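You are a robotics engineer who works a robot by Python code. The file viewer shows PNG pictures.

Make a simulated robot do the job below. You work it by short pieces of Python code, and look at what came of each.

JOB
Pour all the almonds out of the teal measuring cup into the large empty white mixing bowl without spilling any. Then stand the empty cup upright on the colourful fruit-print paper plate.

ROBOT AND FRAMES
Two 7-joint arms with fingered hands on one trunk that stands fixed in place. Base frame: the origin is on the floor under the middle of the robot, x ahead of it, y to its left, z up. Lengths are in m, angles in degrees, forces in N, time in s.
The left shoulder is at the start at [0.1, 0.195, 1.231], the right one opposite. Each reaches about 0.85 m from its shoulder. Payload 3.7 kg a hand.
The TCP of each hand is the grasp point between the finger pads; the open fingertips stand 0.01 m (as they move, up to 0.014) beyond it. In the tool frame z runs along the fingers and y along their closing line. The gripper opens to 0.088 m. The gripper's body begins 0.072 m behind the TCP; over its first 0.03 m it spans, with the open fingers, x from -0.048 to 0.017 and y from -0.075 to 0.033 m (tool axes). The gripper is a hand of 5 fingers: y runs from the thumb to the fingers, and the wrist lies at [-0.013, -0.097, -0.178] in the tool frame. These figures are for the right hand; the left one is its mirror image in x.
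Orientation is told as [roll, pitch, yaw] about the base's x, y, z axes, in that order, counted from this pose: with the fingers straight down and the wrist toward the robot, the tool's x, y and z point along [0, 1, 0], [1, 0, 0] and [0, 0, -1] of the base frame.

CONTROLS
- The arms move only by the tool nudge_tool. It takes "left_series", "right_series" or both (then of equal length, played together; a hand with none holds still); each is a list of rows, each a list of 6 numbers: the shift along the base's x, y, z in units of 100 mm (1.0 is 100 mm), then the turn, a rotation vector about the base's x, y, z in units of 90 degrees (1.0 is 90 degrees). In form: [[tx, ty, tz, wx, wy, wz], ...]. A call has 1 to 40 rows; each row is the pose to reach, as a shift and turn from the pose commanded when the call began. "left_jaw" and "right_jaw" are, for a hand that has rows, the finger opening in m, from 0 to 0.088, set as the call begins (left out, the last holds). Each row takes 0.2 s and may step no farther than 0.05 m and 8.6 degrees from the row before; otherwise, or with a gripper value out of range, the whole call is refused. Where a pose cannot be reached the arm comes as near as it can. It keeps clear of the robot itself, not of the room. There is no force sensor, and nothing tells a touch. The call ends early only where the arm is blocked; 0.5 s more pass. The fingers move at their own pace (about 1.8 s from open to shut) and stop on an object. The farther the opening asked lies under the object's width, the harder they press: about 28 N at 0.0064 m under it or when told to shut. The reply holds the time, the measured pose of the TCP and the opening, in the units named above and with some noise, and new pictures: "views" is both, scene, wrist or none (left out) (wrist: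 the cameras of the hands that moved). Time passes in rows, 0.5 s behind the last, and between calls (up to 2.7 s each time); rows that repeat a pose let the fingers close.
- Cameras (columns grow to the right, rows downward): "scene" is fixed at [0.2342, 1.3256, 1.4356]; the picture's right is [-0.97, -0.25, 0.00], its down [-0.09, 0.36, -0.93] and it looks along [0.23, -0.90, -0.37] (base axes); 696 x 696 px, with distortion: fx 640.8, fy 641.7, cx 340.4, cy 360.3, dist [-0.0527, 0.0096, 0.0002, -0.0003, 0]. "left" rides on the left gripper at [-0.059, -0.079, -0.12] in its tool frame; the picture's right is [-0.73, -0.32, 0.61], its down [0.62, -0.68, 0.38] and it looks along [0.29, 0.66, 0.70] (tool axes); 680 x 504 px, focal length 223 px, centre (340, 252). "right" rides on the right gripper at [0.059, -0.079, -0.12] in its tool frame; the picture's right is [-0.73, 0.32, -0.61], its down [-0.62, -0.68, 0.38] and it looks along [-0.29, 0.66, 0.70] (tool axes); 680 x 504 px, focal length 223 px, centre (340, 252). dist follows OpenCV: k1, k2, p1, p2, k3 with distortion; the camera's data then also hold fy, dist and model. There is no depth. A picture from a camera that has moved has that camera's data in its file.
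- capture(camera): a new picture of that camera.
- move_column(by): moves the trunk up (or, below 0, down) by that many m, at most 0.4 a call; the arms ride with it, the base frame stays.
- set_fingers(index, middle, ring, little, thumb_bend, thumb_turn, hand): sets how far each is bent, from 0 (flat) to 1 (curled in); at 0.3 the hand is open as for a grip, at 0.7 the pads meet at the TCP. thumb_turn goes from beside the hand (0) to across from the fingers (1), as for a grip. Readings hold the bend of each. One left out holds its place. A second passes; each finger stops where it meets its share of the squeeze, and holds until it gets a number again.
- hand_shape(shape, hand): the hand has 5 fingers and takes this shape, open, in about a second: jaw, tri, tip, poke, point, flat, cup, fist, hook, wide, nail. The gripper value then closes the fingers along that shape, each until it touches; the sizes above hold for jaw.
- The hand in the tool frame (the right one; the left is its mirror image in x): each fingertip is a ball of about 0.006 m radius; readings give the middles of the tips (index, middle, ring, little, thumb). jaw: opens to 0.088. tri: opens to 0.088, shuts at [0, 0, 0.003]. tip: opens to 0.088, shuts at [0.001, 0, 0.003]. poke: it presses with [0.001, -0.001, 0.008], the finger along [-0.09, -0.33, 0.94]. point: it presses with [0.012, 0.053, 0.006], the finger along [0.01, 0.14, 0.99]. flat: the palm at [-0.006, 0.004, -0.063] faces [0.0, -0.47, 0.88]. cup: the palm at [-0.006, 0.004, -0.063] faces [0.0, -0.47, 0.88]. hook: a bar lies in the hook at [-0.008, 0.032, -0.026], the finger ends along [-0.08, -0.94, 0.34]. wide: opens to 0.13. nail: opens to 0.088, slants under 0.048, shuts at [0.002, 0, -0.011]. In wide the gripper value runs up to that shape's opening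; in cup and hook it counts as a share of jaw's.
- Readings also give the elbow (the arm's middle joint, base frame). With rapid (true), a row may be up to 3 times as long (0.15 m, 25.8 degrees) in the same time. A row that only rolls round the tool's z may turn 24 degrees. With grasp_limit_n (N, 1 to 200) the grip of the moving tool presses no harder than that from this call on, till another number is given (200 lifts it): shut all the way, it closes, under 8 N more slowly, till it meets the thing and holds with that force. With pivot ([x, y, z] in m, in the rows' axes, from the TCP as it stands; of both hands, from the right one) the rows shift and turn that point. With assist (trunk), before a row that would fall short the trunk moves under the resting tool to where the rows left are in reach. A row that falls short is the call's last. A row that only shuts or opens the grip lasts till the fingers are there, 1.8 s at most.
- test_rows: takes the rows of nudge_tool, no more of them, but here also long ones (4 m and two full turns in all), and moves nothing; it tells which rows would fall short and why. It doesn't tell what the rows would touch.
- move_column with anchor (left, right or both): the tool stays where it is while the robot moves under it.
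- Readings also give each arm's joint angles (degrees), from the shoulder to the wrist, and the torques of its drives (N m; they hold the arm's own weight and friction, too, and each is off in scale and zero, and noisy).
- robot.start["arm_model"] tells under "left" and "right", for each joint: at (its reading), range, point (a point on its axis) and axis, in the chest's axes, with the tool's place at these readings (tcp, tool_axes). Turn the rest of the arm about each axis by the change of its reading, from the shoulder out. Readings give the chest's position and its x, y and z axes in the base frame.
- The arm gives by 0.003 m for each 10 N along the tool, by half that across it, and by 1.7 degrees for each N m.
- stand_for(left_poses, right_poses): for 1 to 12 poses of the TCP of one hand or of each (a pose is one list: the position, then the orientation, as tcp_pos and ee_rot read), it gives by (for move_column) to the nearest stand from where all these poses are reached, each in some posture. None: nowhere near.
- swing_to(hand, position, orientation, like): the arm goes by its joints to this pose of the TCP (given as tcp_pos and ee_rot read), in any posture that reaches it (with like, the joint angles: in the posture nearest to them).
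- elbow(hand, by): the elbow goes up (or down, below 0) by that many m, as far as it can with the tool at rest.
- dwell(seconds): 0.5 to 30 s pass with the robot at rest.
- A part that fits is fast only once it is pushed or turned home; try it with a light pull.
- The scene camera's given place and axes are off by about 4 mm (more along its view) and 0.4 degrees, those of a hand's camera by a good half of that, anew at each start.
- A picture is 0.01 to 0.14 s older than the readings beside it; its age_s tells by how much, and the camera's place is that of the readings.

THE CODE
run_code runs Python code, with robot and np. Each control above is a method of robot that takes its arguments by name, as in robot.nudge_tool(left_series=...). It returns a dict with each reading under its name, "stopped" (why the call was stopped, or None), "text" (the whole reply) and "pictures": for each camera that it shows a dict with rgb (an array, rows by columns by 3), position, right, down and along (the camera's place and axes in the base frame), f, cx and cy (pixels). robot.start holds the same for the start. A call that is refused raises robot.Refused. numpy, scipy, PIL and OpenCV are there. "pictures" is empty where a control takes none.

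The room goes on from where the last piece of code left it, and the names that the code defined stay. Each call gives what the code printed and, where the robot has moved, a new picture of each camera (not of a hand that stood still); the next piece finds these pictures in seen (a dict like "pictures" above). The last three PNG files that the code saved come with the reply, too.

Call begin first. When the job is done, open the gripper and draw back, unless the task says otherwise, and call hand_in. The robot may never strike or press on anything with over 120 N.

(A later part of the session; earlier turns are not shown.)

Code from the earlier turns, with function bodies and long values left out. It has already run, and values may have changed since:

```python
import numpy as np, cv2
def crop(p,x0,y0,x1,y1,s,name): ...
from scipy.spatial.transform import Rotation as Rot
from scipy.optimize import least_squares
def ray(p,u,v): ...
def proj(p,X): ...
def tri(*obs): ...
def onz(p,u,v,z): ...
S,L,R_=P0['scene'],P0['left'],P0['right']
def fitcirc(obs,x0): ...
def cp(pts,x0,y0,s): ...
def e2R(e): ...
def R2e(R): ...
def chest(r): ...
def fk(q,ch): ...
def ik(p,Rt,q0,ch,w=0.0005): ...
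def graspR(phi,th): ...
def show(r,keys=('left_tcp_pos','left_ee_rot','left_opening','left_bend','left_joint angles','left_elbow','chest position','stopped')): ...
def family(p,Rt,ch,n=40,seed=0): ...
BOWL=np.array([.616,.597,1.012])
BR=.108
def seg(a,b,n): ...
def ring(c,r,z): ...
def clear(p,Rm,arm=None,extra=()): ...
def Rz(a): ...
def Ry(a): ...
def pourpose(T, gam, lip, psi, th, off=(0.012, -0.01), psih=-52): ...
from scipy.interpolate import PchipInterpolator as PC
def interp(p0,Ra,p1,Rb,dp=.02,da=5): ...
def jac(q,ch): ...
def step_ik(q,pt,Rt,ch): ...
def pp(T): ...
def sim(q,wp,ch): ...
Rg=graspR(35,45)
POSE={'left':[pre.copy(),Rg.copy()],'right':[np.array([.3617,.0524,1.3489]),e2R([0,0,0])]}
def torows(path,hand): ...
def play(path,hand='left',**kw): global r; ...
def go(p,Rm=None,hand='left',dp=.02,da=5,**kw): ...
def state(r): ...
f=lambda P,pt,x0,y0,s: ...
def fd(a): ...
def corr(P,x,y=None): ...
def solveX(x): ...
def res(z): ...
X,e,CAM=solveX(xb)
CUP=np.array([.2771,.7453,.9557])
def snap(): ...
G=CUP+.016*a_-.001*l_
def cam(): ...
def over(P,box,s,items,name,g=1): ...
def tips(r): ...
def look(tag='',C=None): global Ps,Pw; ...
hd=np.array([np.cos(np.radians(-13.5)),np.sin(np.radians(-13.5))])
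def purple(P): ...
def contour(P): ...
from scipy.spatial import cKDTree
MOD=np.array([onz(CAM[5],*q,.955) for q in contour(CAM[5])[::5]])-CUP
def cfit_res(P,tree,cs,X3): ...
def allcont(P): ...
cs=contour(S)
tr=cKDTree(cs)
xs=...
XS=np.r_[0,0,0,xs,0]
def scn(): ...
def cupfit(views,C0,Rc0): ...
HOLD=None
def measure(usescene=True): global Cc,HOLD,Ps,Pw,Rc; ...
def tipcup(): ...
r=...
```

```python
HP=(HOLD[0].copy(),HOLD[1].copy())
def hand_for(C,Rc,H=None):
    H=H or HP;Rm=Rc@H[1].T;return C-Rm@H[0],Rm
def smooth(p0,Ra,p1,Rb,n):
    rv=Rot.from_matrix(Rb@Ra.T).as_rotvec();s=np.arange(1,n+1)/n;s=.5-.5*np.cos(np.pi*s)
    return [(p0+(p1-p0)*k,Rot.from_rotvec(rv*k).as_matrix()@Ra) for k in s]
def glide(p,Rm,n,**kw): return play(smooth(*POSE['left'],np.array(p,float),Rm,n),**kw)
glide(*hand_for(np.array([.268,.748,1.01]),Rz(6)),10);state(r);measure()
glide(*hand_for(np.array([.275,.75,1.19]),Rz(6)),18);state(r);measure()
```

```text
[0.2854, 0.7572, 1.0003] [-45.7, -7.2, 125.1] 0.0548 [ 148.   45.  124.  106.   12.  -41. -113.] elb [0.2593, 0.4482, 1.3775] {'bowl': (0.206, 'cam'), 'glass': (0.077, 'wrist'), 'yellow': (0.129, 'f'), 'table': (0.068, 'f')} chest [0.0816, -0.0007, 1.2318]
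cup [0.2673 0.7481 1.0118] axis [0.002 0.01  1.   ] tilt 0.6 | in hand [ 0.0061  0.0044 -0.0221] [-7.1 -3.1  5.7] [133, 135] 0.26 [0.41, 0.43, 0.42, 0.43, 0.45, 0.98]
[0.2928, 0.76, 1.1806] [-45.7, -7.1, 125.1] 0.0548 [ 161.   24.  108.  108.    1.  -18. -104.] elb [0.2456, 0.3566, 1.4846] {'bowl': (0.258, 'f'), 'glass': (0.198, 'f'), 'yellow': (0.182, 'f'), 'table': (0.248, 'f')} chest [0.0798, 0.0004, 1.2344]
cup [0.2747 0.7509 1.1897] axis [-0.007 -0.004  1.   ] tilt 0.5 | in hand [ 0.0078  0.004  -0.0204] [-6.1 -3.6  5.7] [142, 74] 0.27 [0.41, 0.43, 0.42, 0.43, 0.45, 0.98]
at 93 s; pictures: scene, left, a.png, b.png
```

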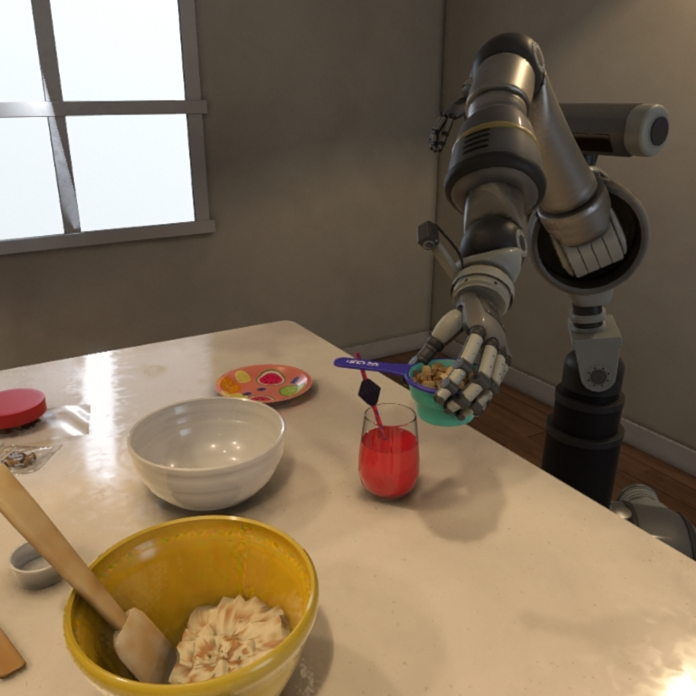

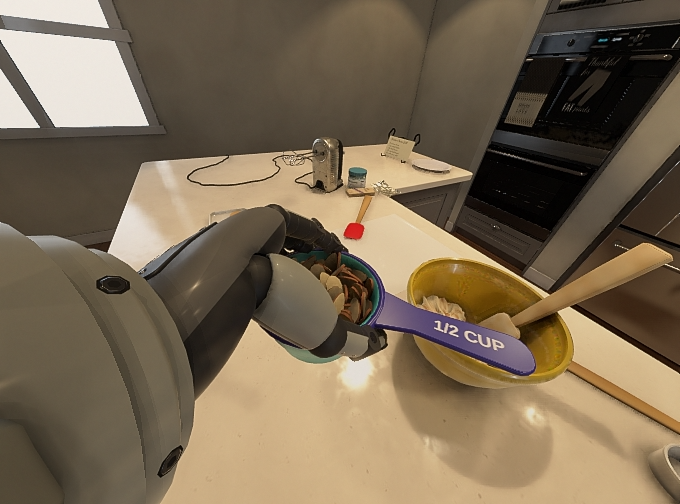

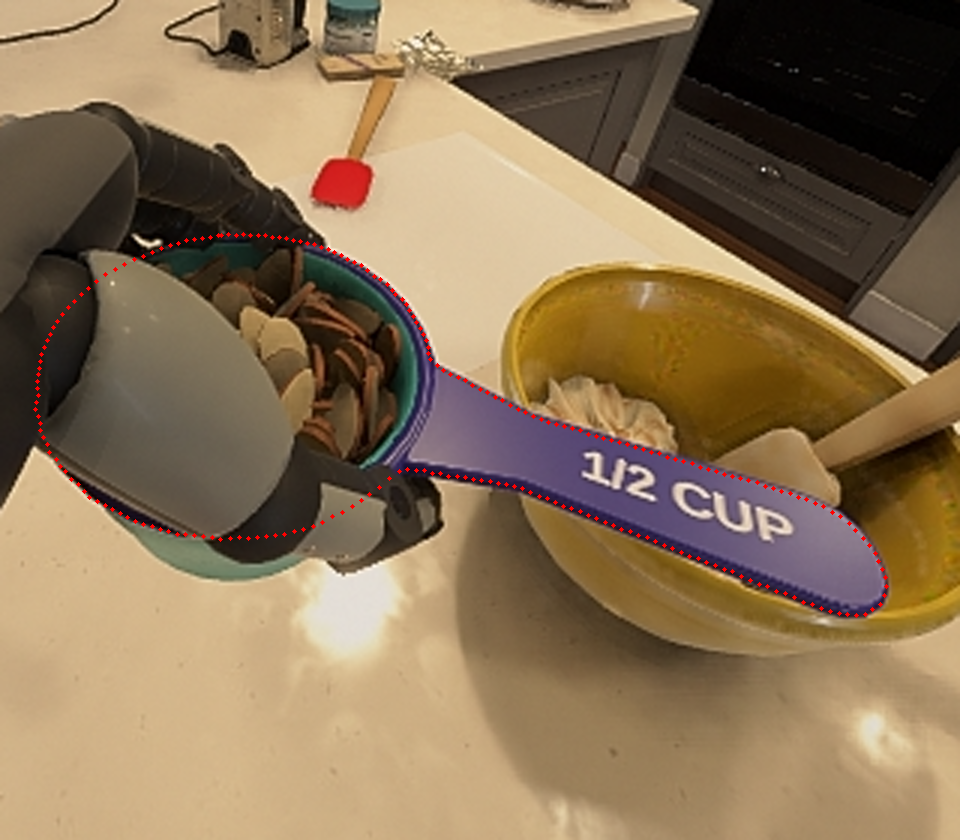

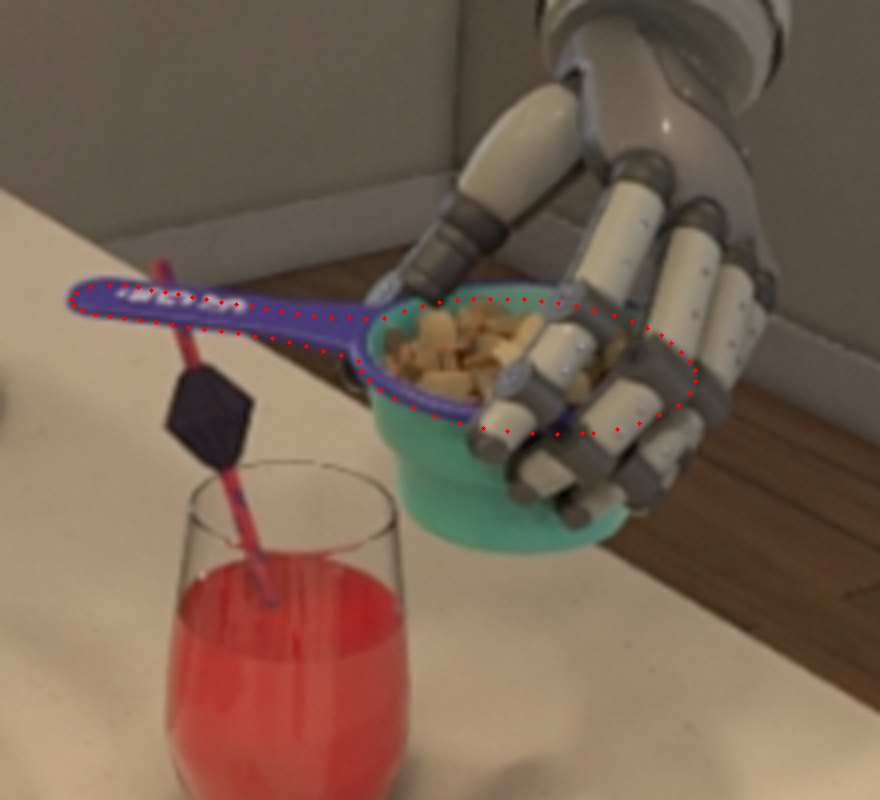

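```python
REF=Pw['rgb'].copy()
bo=[(corr(S,XS),cp([(53,305),(320,171),(526,260),(260,398),(130,372),(450,352),(150,207),(470,197)],110,340,3)),(CAM[0],cp([(105,595),(270,407),(380,520),(215,722),(340,645),(170,452),(135,695)],300,130,4)),(R_,cp([(393,255),(260,318),(100,288),(200,68),(330,165),(50,10)],0,0,3))]
print(fitcirc(bo,[.615,.596,1.0,.1]))
AZ=47
def cup_pose(T,gam,lip):
    Rp=Rz(gam)@Ry(T);return lip-Rp@[.038,0,0],Rp@Rz(-AZ)
def cupsph(C,Rc_):
    hd3=np.r_[hd,0]
    return [(C+Rc_@hd3*s,.011,'handle') for s in (.05,.07,.09,.108)]+[(C+Rc_@[0,0,-.02],.038,'cup')]+[(C+Rc_@Rz(a)@[.039,0,0],.004,'rim') for a in range(0,360,30)]
Ts=[0,30,60,90,115,140]
gam_f=PC(Ts,[35,12,-18,-55,-70,-77]);z_f=PC(Ts,[1.125,1.09,1.06,1.05,1.05,1.06])
def lip_f(T):
    g=np.radians(float(gam_f(T)));p=np.array([np.cos(g),np.sin(g),0]);k=np.array([-p[1],p[0],0])
    back=np.interp(T,[0,90,140],[.018,.015,.0]);side=np.interp(T,[0,60,140],[.0,.015,.01])
    return np.array([BOWL[0]-.005,BOWL[1]-.005,float(z_f(T))])-back*p+side*k
def pq(T): return cup_pose(T,float(gam_f(T)),lip_f(T))
C0,Rc0=pq(0)
cw=[('mid',np.array([.43,.68,1.21]),Rz(0)),('over',np.r_[C0[:2],1.21],Rc0)]+[('T%d'%T,*pq(T)) for T in range(0,141,10)]
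q=np.array(r['left_joint angles']);cur=POSE['left'];ch=chest(r)
for n,C,Rc_ in cw:
    p,Rm=hand_for(C,Rc_)
    for a,B in interp(*cur,p,Rm,.03,6): q=step_ik(q,a,B,ch)
    cur=(p,Rm);arm=fk(q,ch)[2];c=clear(p,Rm,arm,cupsph(C,Rc_))
    print(n,q.round(0),arm[3].round(2),round(np.linalg.norm(arm[5]-arm[1]),3),c['glass'],c['bowl'])
print(robot.test_rows(left_series=torows([hand_for(C,Rc_) for n,C,Rc_ in cw],'left'))['text'])
```

```text
(array([0.6141, 0.5994, 1.01  , 0.1084]), np.float64(1.07))
mid [147.   8. 119. 104.  12.  -7. -99.] [0.33 0.27 1.46] 0.441 (0.135, 'flange') (0.164, 'cup')
over [141.  -8. 127. 101.  17.  -1. -95.] [0.36 0.17 1.44] 0.453 (0.135, 'cup') (0.144, 'cup')
T0 [132.  -6. 130. 103.  20. -11. -91.] [0.39 0.18 1.39] 0.448 (0.073, 'flange') (0.063, 'cup')
T10 [139.   2. 135. 100.   9.  -6. -99.] [0.37 0.23 1.43] 0.458 (0.073, 'flange') (0.057, 'cup')
T20 [ 144.   11.  139.   95.   -1.    3. -108.] [0.35 0.28 1.44] 0.478 (0.081, 'flange') (0.053, 'cup')
T30 [ 146.   18.  143.   87.   -9.   14. -117.] [0.33 0.31 1.44] 0.505 (0.096, 'flange') (0.049, 'cup')
T40 [ 145.   24.  148.   78.  -15.   25. -128.] [0.32 0.35 1.43] 0.535 (0.113, 'flange') (0.047, 'cup')
T50 [ 142.   28.  153.   68.  -19.   35. -139.] [0.33 0.36 1.4 ] 0.563 (0.128, 'cup') (0.035, 'handle')
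T60 [ 137.   30.  157.   59.  -23.   44. -151.] [0.34 0.37 1.38] 0.587 (0.136, 'f') (0.028, 'handle')
T70 [ 132.   29.  160.   53.  -27.   48. -163.] [0.35 0.37 1.36] 0.6 (0.132, 'handle') (0.021, 'handle')
T80 [ 130.   27.  160.   53.  -32.   45. -172.] [0.36 0.36 1.36] 0.599 (0.121, 'handle') (0.017, 'handle')
T90 [ 129.   23.  158.   57.  -38.   40. -176.] [0.38 0.33 1.36] 0.59 (0.117, 'handle') (0.016, 'handle')
T100 [ 127.   16.  152.   62.  -44.   34. -173.] [0.39 0.3  1.36] 0.579 (0.116, 'handle') (0.016, 'handle')
T110 [ 124.    9.  145.   67.  -49.   29. -167.] [0.41 0.26 1.34] 0.567 (0.117, 'handle') (0.016, 'handle')
T120 [ 118.    1.  137.   71.  -54.   25. -159.] [0.42 0.22 1.32] 0.556 (0.117, 'handle') (0.018, 'handle')
T130 [ 110.   -6.  127.   74.  -58.   23. -149.] [0.43 0.18 1.28] 0.549 (0.117, 'handle') (0.022, 'handle')
T140 [ 103.  -11.  119.   74.  -62.   25. -142.] [0.43 0.16 1.24] 0.546 (0.116, 'handle') (0.029, 'handle')
every row is in reach
left fingertips at the last pose, as now bent (base frame): [[0.645, 0.601, 1.063], [0.648, 0.6, 1.079], [0.654, 0.598, 1.092], [0.662, 0.588, 1.102], [0.585, 0.574, 1.086]]
at 93 s; pictures: scene
```

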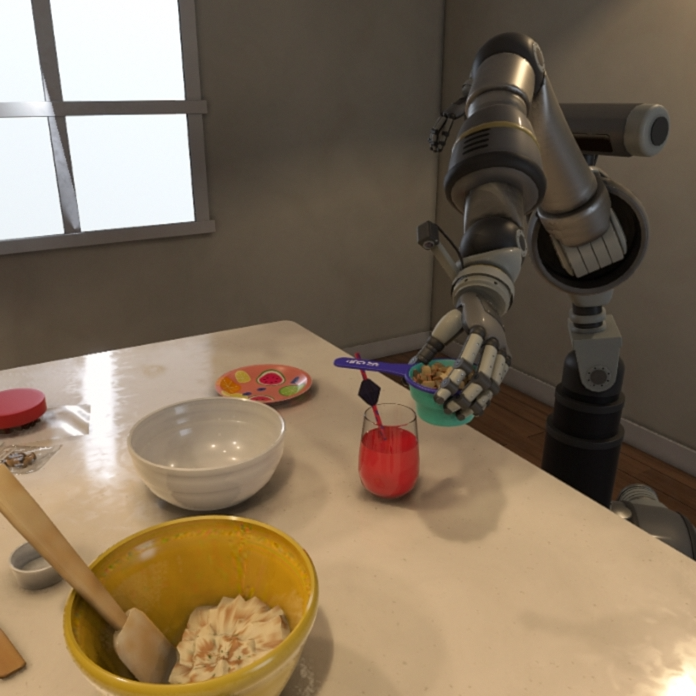

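```python
def slip():
    global Pw
    Pw=cam();a=purple(dict(rgb=REF))[650:1250,950:1700];b=purple(Pw)[650:1250,950:1700]
    return round(float((a&b).sum()/(a|b).sum()),3)
r=robot.elbow(hand='left',by=-.15);state(r);print('overlap',slip())
def simw(cw):
    q=np.array(r['left_joint angles']);cur=POSE['left'];ch=chest(r)
    for n,C,Rc_ in cw:
        p,Rm=hand_for(C,Rc_)
        for a,B in interp(*cur,p,Rm,.03,6): q=step_ik(q,a,B,ch)
        cur=(p,Rm);arm=fk(q,ch)[2];c=clear(p,Rm,arm,cupsph(C,Rc_))
        print(n,q.round(0),arm[3].round(2),round(np.linalg.norm(arm[5]-arm[1]),3),c['glass'],c['bowl'],c['table'])
    print(robot.test_rows(left_series=torows([hand_for(C,Rc_) for n,C,Rc_ in cw],'left'))['text'])
simw(cw)
```

```text
[0.2919, 0.7597, 1.1827] [-45.7, -7.1, 125.0] 0.0548 [121.  18.  90. 108. -48. -40. -20.] elb [0.3864, 0.325, 1.3404] {'bowl': (0.26, 'f'), 'glass': (0.169, 'fore'), 'yellow': (0.184, 'f'), 'table': (0.251, 'f')} chest [0.0807, -0.0005, 1.2328]
overlap 0.969
mid [126.   0. 100. 104. -64. -24.  -4.] [0.4  0.22 1.37] 0.442 (0.135, 'flange') (0.164, 'cup') (0.238, 'cup')
over [130. -15. 112. 101. -80. -15.  13.] [0.39 0.14 1.38] 0.453 (0.135, 'cup') (0.144, 'cup') (0.238, 'cup')
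T0 [114. -16. 108. 103. -53. -19.  -1.] [0.42 0.13 1.3 ] 0.447 (0.073, 'flange') (0.063, 'cup') (0.153, 'cup')
T10 [120. -11. 112. 100. -67. -24.  -2.] [0.42 0.16 1.33] 0.458 (0.073, 'flange') (0.057, 'cup') (0.148, 'cup')
T20 [122.  -5. 112.  95. -83. -30.  -1.] [0.41 0.19 1.35] 0.478 (0.081, 'flange') (0.053, 'cup') (0.143, 'cup')
T30 [121.  -1. 110.  87. -95. -38.  -1.] [0.41 0.22 1.34] 0.505 (0.096, 'flange') (0.049, 'cup') (0.14, 'cup')
T40 [ 119.    3.  108.   78. -104.  -46.   -3.] [0.42 0.24 1.33] 0.535 (0.113, 'flange') (0.047, 'cup') (0.136, 'cup')
T50 [ 116.    7.  106.   68. -111.  -52.   -7.] [0.42 0.26 1.31] 0.563 (0.128, 'cup') (0.035, 'handle') (0.131, 'handle')
T60 [ 113.   10.  105.   59. -117.  -56.  -11.] [0.42 0.28 1.3 ] 0.587 (0.136, 'f') (0.028, 'handle') (0.122, 'handle')
T70 [ 111.   10.  104.   53. -121.  -56.  -20.] [0.42 0.28 1.28] 0.6 (0.132, 'handle') (0.021, 'handle') (0.116, 'handle')
T80 [ 109.    8.  104.   53. -123.  -52.  -32.] [0.42 0.27 1.27] 0.599 (0.121, 'handle') (0.017, 'handle') (0.112, 'handle')
T90 [ 108.    4.  104.   57. -125.  -45.  -42.] [0.43 0.25 1.27] 0.59 (0.117, 'handle') (0.016, 'handle') (0.11, 'handle')
T100 [ 105.   -1.  103.   62. -127.  -37.  -48.] [0.43 0.22 1.25] 0.579 (0.116, 'handle') (0.016, 'handle') (0.11, 'handle')
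T110 [ 101.   -6.  100.   67. -129.  -29.  -50.] [0.43 0.19 1.23] 0.566 (0.117, 'handle') (0.016, 'handle') (0.111, 'handle')
T120 [  96.  -10.   96.   71. -131.  -23.  -49.] [0.43 0.16 1.2 ] 0.556 (0.117, 'handle') (0.018, 'handle') (0.112, 'handle')
T130 [  88.  -14.   88.   74. -134.  -19.  -44.] [0.42 0.14 1.16] 0.548 (0.117, 'handle') (0.022, 'handle') (0.113, 'cam')
T140 [  78.  -15.   78.   75. -137.  -19.  -37.] [0.41 0.14 1.11] 0.545 (0.116, 'handle') (0.029, 'handle') (0.095, 'cam')
every row is in reach
left fingertips at the last pose, as now bent (base frame): [[0.645, 0.601, 1.063], [0.648, 0.6, 1.079], [0.654, 0.598, 1.092], [0.662, 0.588, 1.102], [0.585, 0.574, 1.086]]
at 96 s; pictures: scene
```

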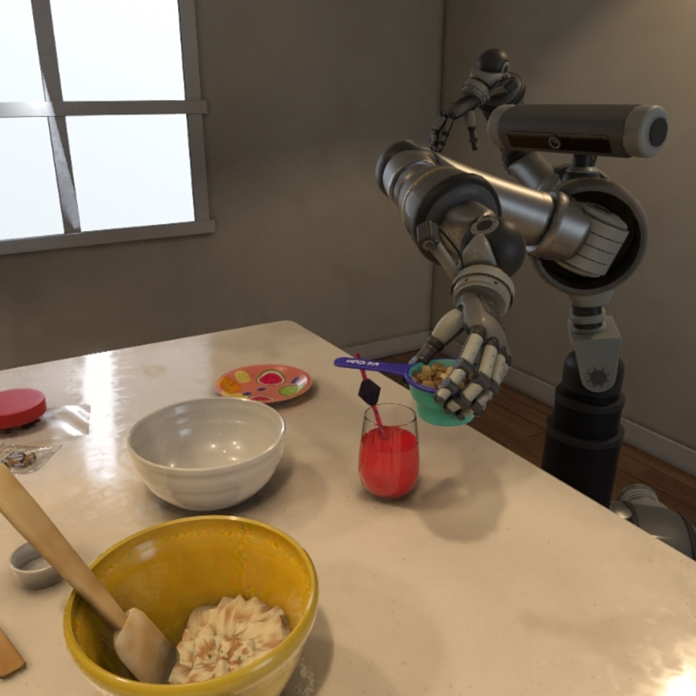

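```python
for C,Rc_,n in [(np.array([.35,.715,1.215]),Rz(3),10),(np.array([.45,.665,1.215]),Rz(-3),12),(np.r_[C0[:2],1.21],Rc0,16)]:
    glide(*hand_for(C,Rc_),n);c=state(r);print('overlap',slip())
    if r.get('bad') or c['glass'][0]<.07:break
```

```text
[0.3686, 0.7245, 1.2058] [-45.7, -7.2, 122.2] 0.0548 [124.   7.  92. 107. -56. -33. -12.] elb [0.3988, 0.2664, 1.3607] {'bowl': (0.219, 'f'), 'glass': (0.168, 'fore'), 'yellow': (0.18, 'f'), 'table': (0.274, 'f')} chest [0.0812, -0.0004, 1.2327]
overlap 0.935
[0.4684, 0.6717, 1.2061] [-45.6, -6.9, 115.9] 0.0548 [128.  -2. 103. 104. -62. -22.  -7.] elb [0.3931, 0.2136, 1.3877] {'bowl': (0.181, 'f'), 'glass': (0.132, 'flange'), 'yellow': (0.18, 'f'), 'table': (0.274, 'f')} chest [0.0783, 0.0001, 1.2388]
overlap 0.928
[0.5841, 0.5632, 1.2002] [-45.7, -6.9, 107.3] 0.0547 [138.  -9. 126. 101. -44.  -2. -32.] elb [0.3628, 0.1675, 1.4333] {'bowl': (0.173, 'f'), 'glass': (0.137, 'f'), 'yellow': (0.257, 'f'), 'table': (0.268, 'f')} chest [0.0766, -0.001, 1.2383]
overlap 0.767
at 109 s; pictures: scene, left
```

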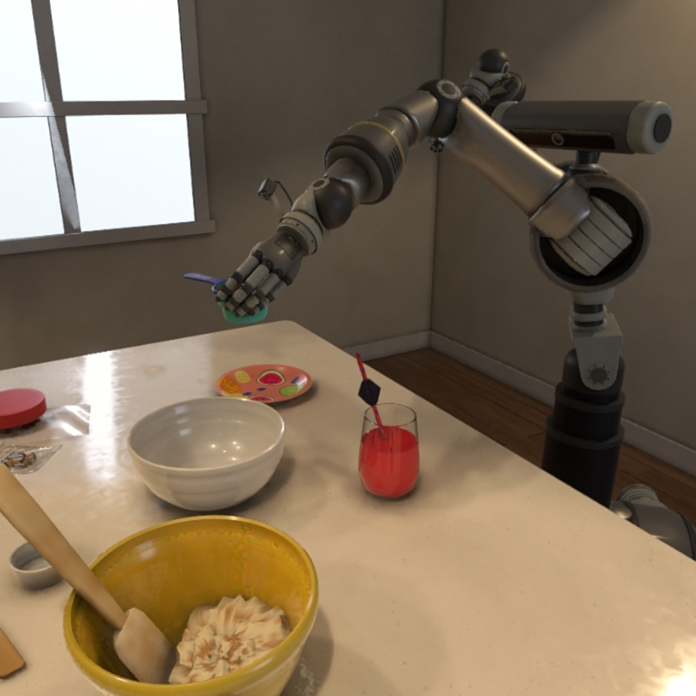

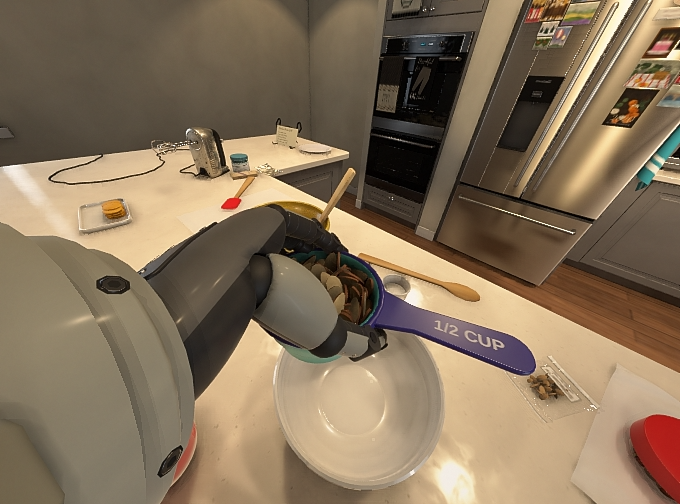

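```python
over(Pw,(240,230,560,504),3,[(ring(BOWL,BR,BOWL[2]),(255,0,0)),(np.array(POSE['left'][0])+POSE['left'][1]@HP[0]+MOD[::2]@(POSE['left'][1]@HP[1]).T,(0,255,0))],'a.png')
PB=Pw
r=robot.elbow(hand='left',by=-.11);state(r)
simw(cw[2:])
```

```text
[0.586, 0.5634, 1.1982] [-45.5, -7.0, 106.7] 0.0547 [117. -18.  99. 101. -76. -26.  19.] elb [0.4062, 0.1181, 1.3271] {'bowl': (0.171, 'f'), 'glass': (0.136, 'f'), 'yellow': (0.256, 'f'), 'table': (0.266, 'f')} chest [0.0766, 0.0001, 1.2382]
T0 [106. -18. 101. 102. -57. -24.  11.] [0.42 0.12 1.27] 0.451 (0.073, 'flange') (0.063, 'cup') (0.153, 'cup')
T10 [109. -13. 102.  99. -67. -33.   7.] [0.42 0.15 1.29] 0.461 (0.073, 'flange') (0.057, 'cup') (0.148, 'cup')
T20 [111.  -8. 101.  94. -76. -40.   3.] [0.42 0.18 1.3 ] 0.481 (0.081, 'flange') (0.053, 'cup') (0.143, 'cup')
T30 [111.  -3. 100.  87. -85. -47.  -0.] [0.42 0.21 1.3 ] 0.507 (0.096, 'flange') (0.049, 'cup') (0.14, 'cup')
T40 [110.   2.  98.  77. -93. -53.  -4.] [0.42 0.23 1.29] 0.537 (0.113, 'flange') (0.047, 'cup') (0.136, 'cup')
T50 [108.   6.  97.  67. -99. -58.  -8.] [0.42 0.26 1.28] 0.566 (0.128, 'cup') (0.035, 'handle') (0.131, 'handle')
T60 [ 106.    9.   95.   58. -105.  -62.  -13.] [0.42 0.28 1.27] 0.59 (0.136, 'f') (0.028, 'handle') (0.122, 'handle')
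T70 [ 104.   10.   94.   52. -108.  -62.  -22.] [0.42 0.28 1.26] 0.602 (0.132, 'handle') (0.021, 'handle') (0.116, 'handle')
T80 [ 102.    8.   93.   52. -110.  -57.  -34.] [0.42 0.27 1.25] 0.602 (0.121, 'handle') (0.017, 'handle') (0.112, 'handle')
T90 [ 100.    3.   92.   56. -111.  -51.  -45.] [0.43 0.25 1.24] 0.593 (0.117, 'handle') (0.016, 'handle') (0.11, 'handle')
T100 [  97.   -2.   91.   61. -112.  -44.  -52.] [0.43 0.22 1.22] 0.582 (0.116, 'handle') (0.016, 'handle') (0.11, 'handle')
T110 [  93.   -6.   89.   66. -113.  -36.  -56.] [0.43 0.19 1.2 ] 0.57 (0.117, 'handle') (0.016, 'handle') (0.111, 'handle')
T120 [  88.  -10.   85.   70. -115.  -30.  -55.] [0.42 0.17 1.17] 0.56 (0.117, 'handle') (0.018, 'handle') (0.112, 'handle')
T130 [  81.  -13.   79.   72. -119.  -25.  -51.] [0.41 0.15 1.14] 0.552 (0.117, 'handle') (0.022, 'handle') (0.113, 'cam')
T140 [  72.  -13.   70.   73. -124.  -24.  -43.] [0.4  0.15 1.1 ] 0.55 (0.116, 'handle') (0.029, 'handle') (0.095, 'cam')
every row is in reach
left fingertips at the last pose, as now bent (base frame): [[0.645, 0.601, 1.063], [0.648, 0.6, 1.079], [0.654, 0.598, 1.092], [0.662, 0.588, 1.102], [0.585, 0.574, 1.086]]
at 111 s; pictures: scene, a.png
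```

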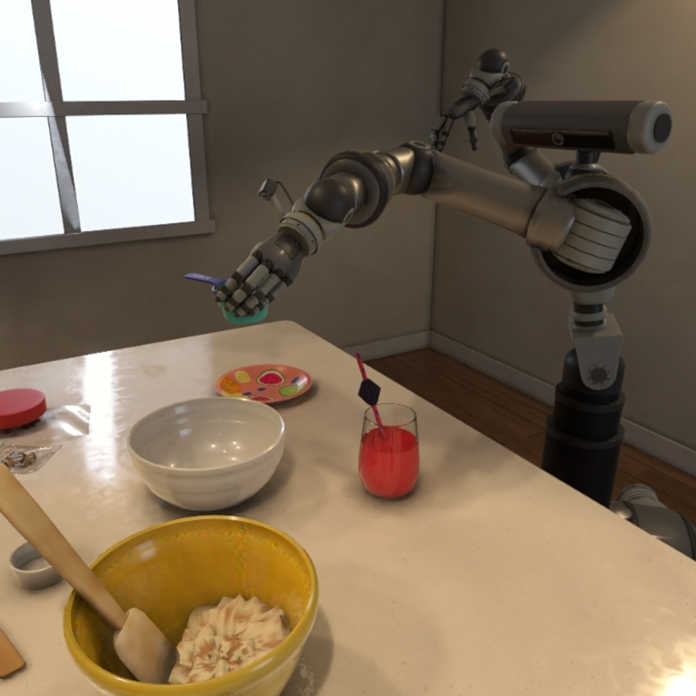

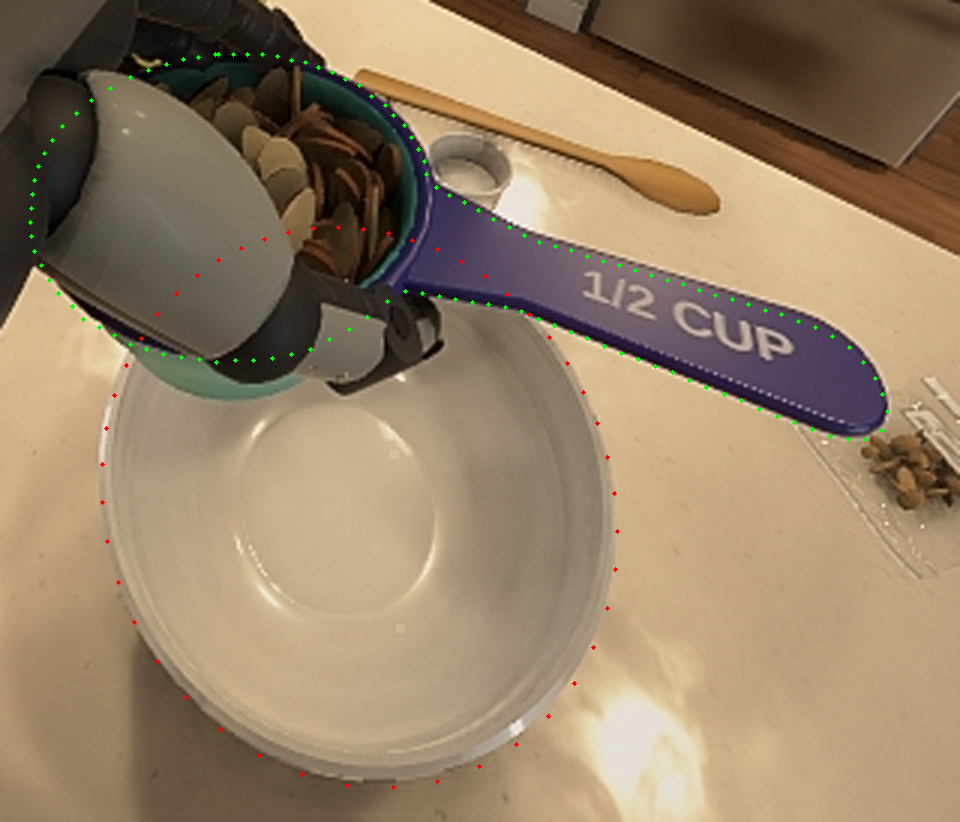

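```python
def pourto(T0,T1,n,**kw):
    s=np.arange(1,n+1)/n;s=.35*s+.65*(.5-.5*np.cos(np.pi*s))
    path=[hand_for(*pq(T0+(T1-T0)*k)) for k in s]
    t_=robot.test_rows(left_series=torows(path,'left'))['text']
    if not t_.startswith('every row'): print(t_);return
    play(path,**kw);state(r)
def look2():
    global Pw,Ps
    Pw=cam();Ps=scn()
    p=np.array(r['left_tcp_pos']);Rm=e2R(r['left_ee_rot'])
    over(Pw,(200,130,620,504),2.5,[(p+Rm@HP[0]+MOD[::3]@(Rm@HP[1]).T,(0,255,0))],'a.png',.8)
    over(Ps,(80,250,380,540),3.4,[],'b.png',.85)
glide(*hand_for(*pq(15)),16);state(r)
if not r.get('bad'): pourto(15,30,10)
look2()
```

```text
[0.5749, 0.5714, 1.1053] [-31.5, -2.1, 95.1] 0.0547 [131.  -2. 126.  97. -75. -13. -13.] elb [0.3872, 0.2106, 1.4] {'bowl': (0.082, 'f'), 'glass': (0.076, 'flange'), 'yellow': (0.206, 'f'), 'table': (0.173, 'f')} chest [0.0775, 0.0002, 1.2402]
[0.5737, 0.5841, 1.0918] [-17.1, 2.9, 82.9] 0.0547 [ 129.    3.  121.   87. -108.  -28.    3.] elb [0.3934, 0.2378, 1.3825] {'bowl': (0.07, 'f'), 'glass': (0.096, 'flange'), 'yellow': (0.186, 'f'), 'table': (0.161, 'f')} chest [0.0782, 0.0, 1.2363]
at 121 s; pictures: scene, left, a.png, b.png
```

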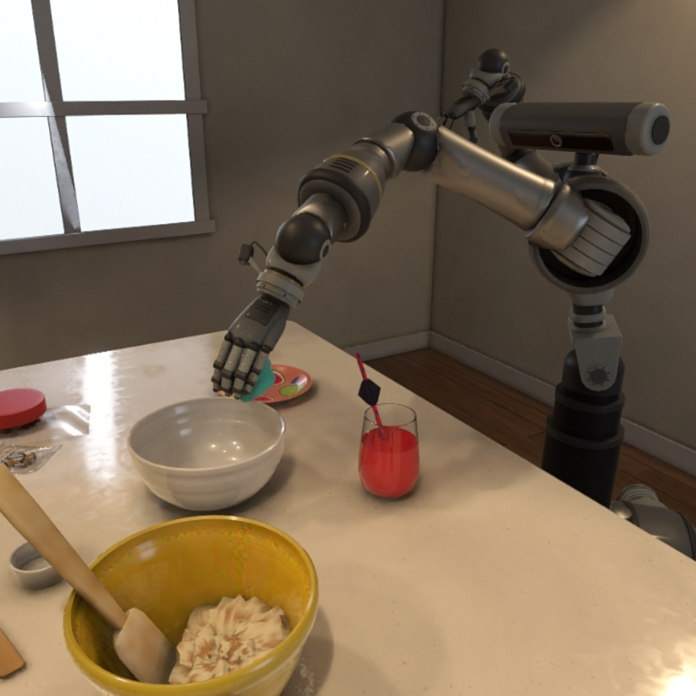

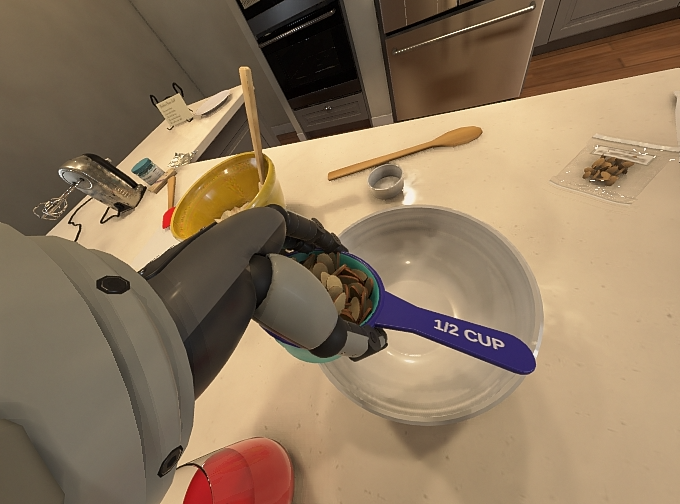

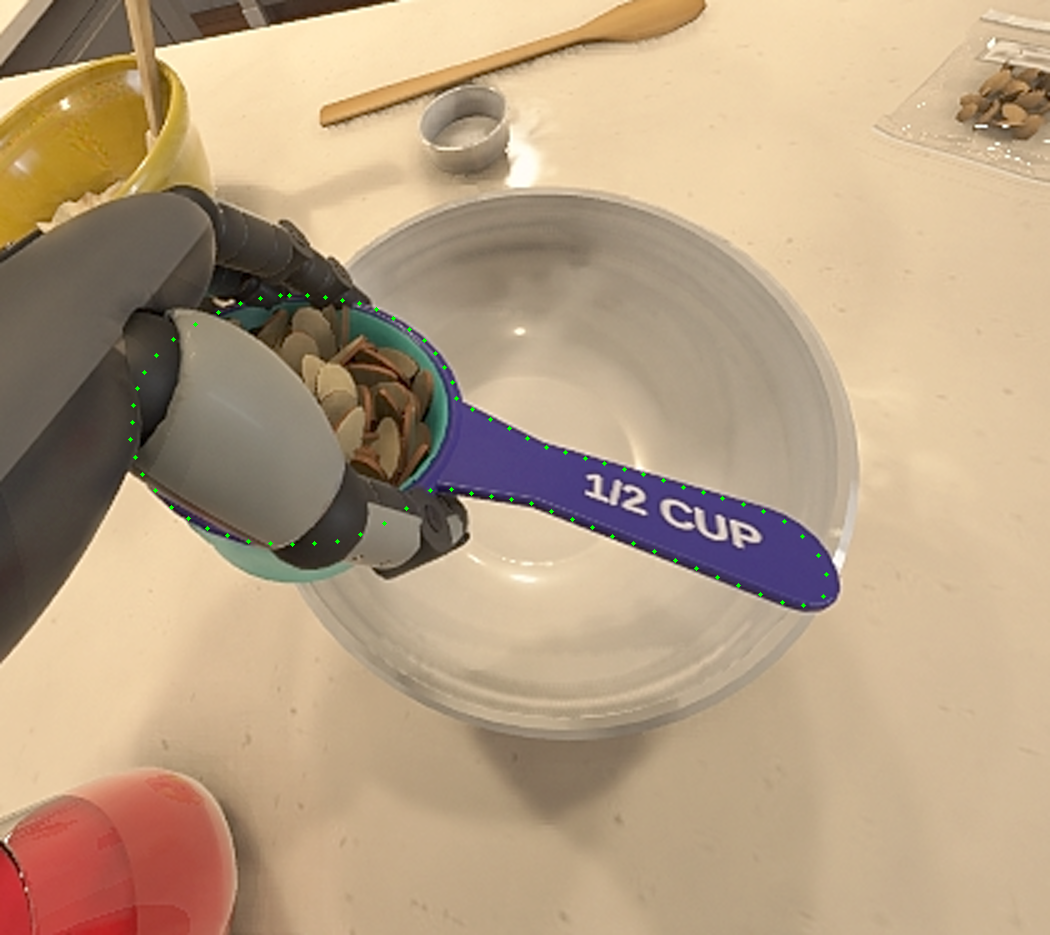

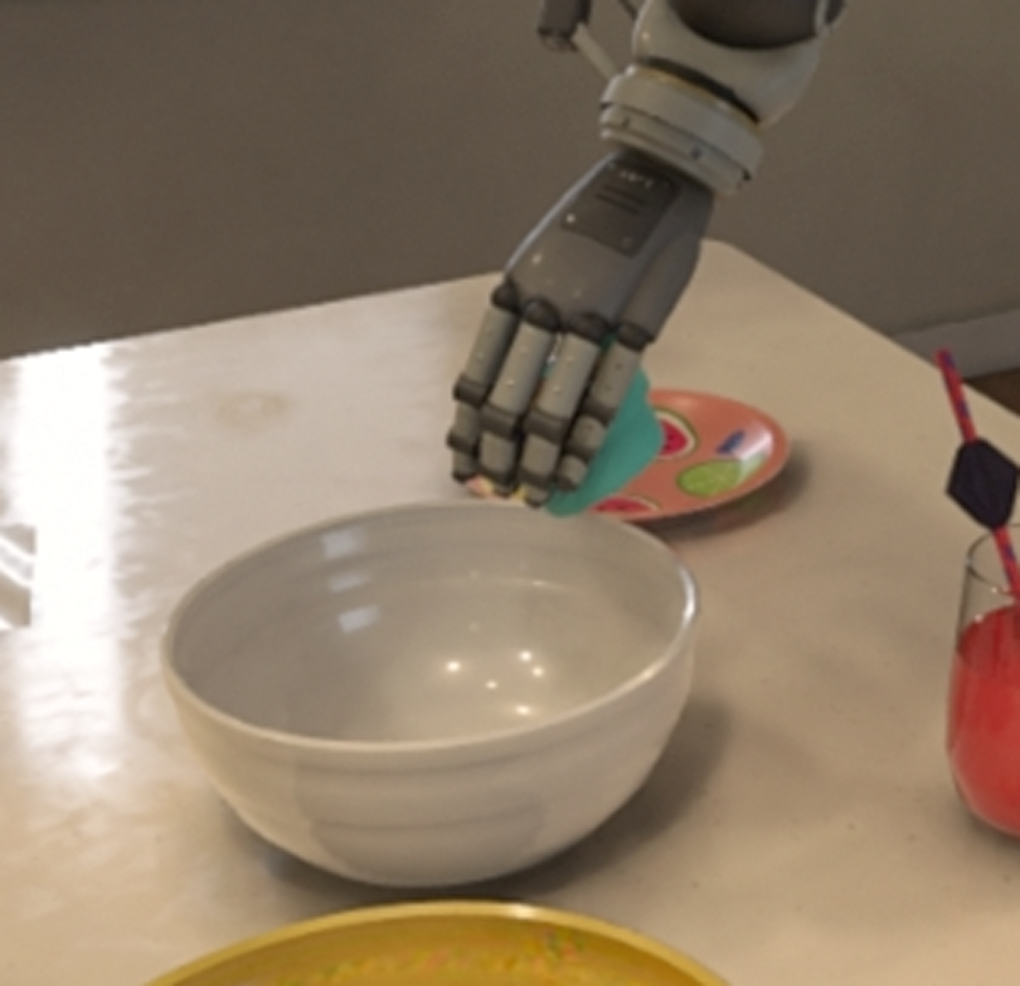

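```python
r=robot.elbow(hand='left',by=-.06);state(r)
pourto(30,60,22)
look2()
```

```text
[0.5732, 0.5837, 1.0917] [-17.1, 2.9, 82.9] 0.0547 [117.  -2. 106.  87. -91. -42.  -1.] elb [0.4172, 0.2111, 1.3267] {'bowl': (0.069, 'f'), 'glass': (0.095, 'flange'), 'yellow': (0.186, 'f'), 'table': (0.16, 'f')} chest [0.0773, 0.0002, 1.2383]
[0.5818, 0.6092, 1.0723] [11.7, 11.5, 56.9] 0.0547 [ 108.    9.  100.   58. -110.  -58.  -12.] elb [0.4165, 0.2788, 1.2831] {'bowl': (0.055, 'f'), 'glass': (0.136, 'f'), 'yellow': (0.167, 'f'), 'table': (0.137, 'f')} chest [0.0775, 0.0001, 1.2382]
at 130 s; pictures: scene, left, a.png, b.png
```

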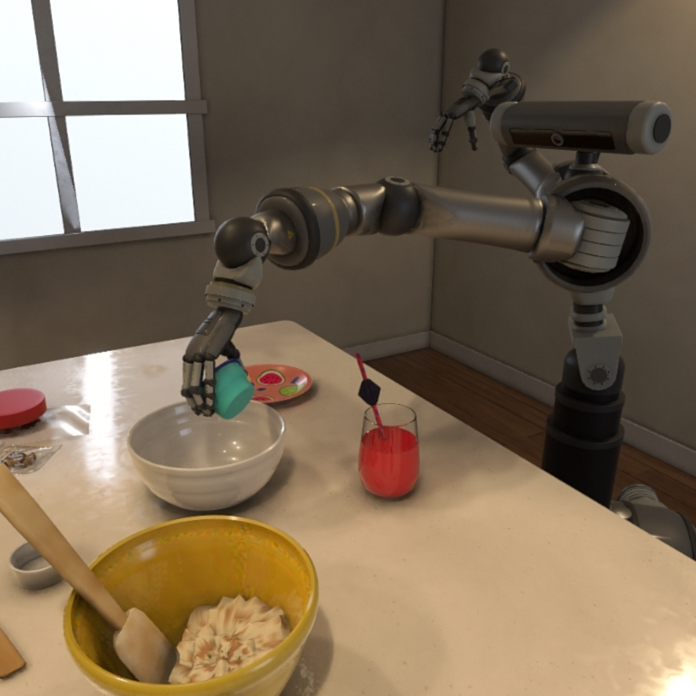

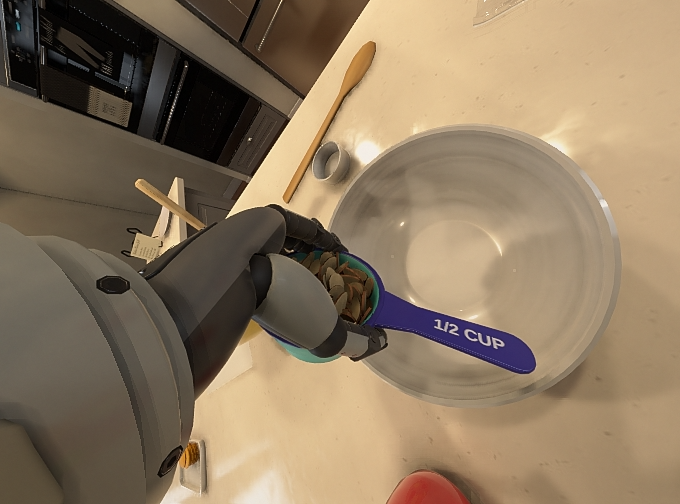

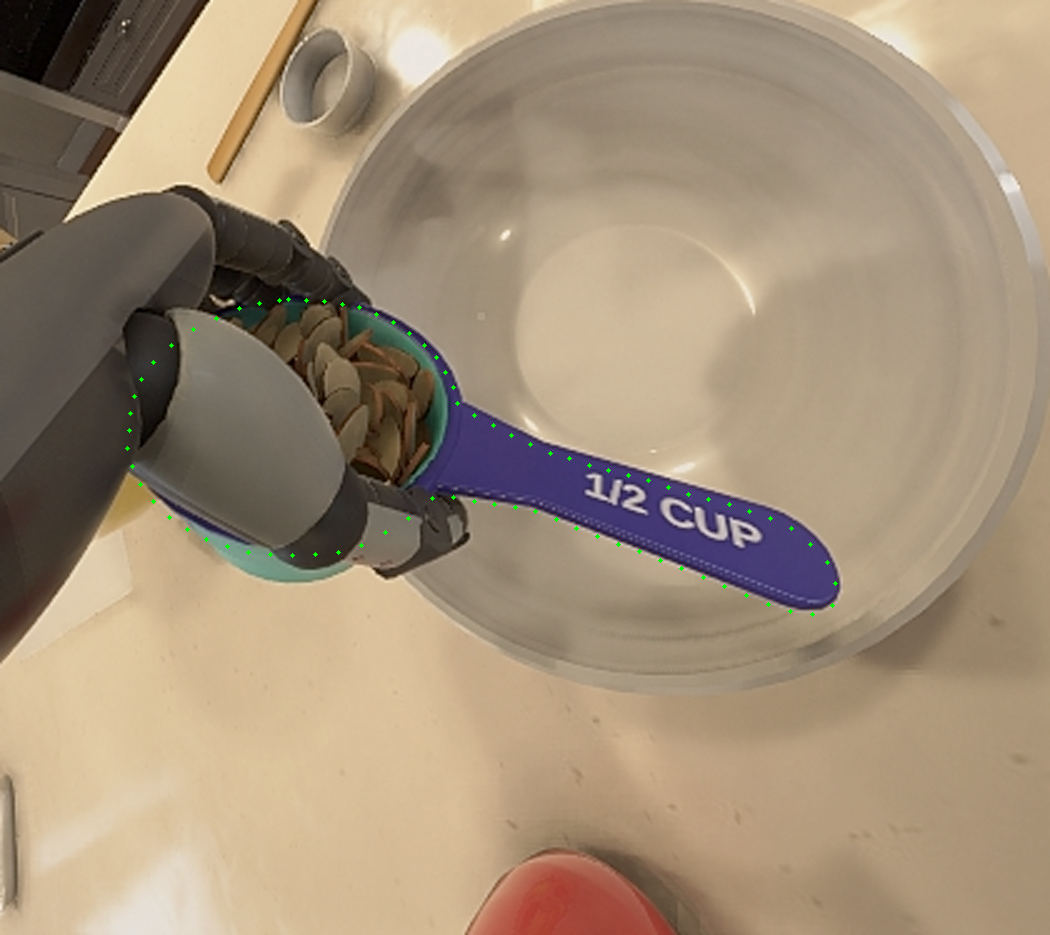

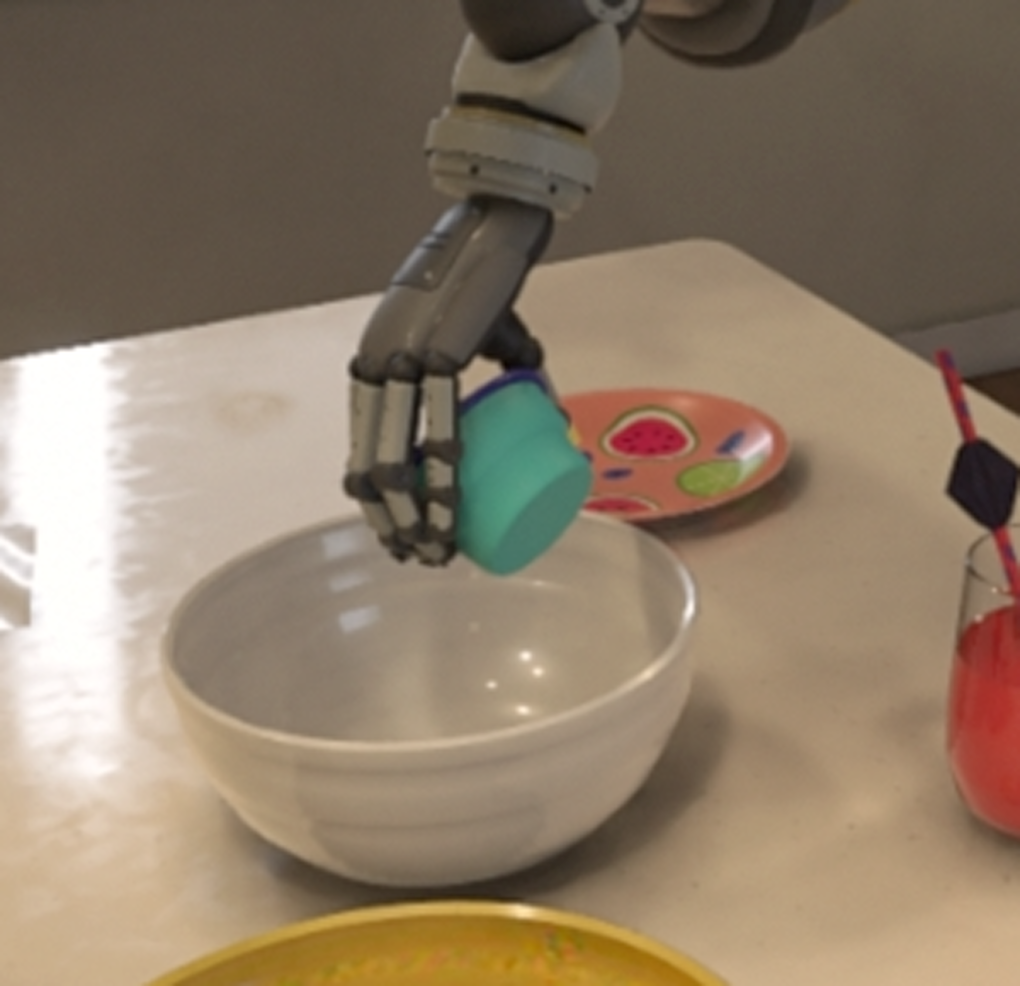

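```python
pourto(60,82,28)
look2()
```

```text
[0.5962, 0.6161, 1.0696] [33.7, 16.9, 33.5] 0.0547 [ 105.    8.  100.   52. -119.  -53.  -34.] elb [0.4212, 0.2673, 1.2622] {'bowl': (0.057, 'f'), 'glass': (0.146, 'f'), 'yellow': (0.194, 'f'), 'table': (0.129, 'f')} chest [0.0771, 0.0001, 1.2402]
at 136 s; pictures: scene, left, a.png, b.png
```

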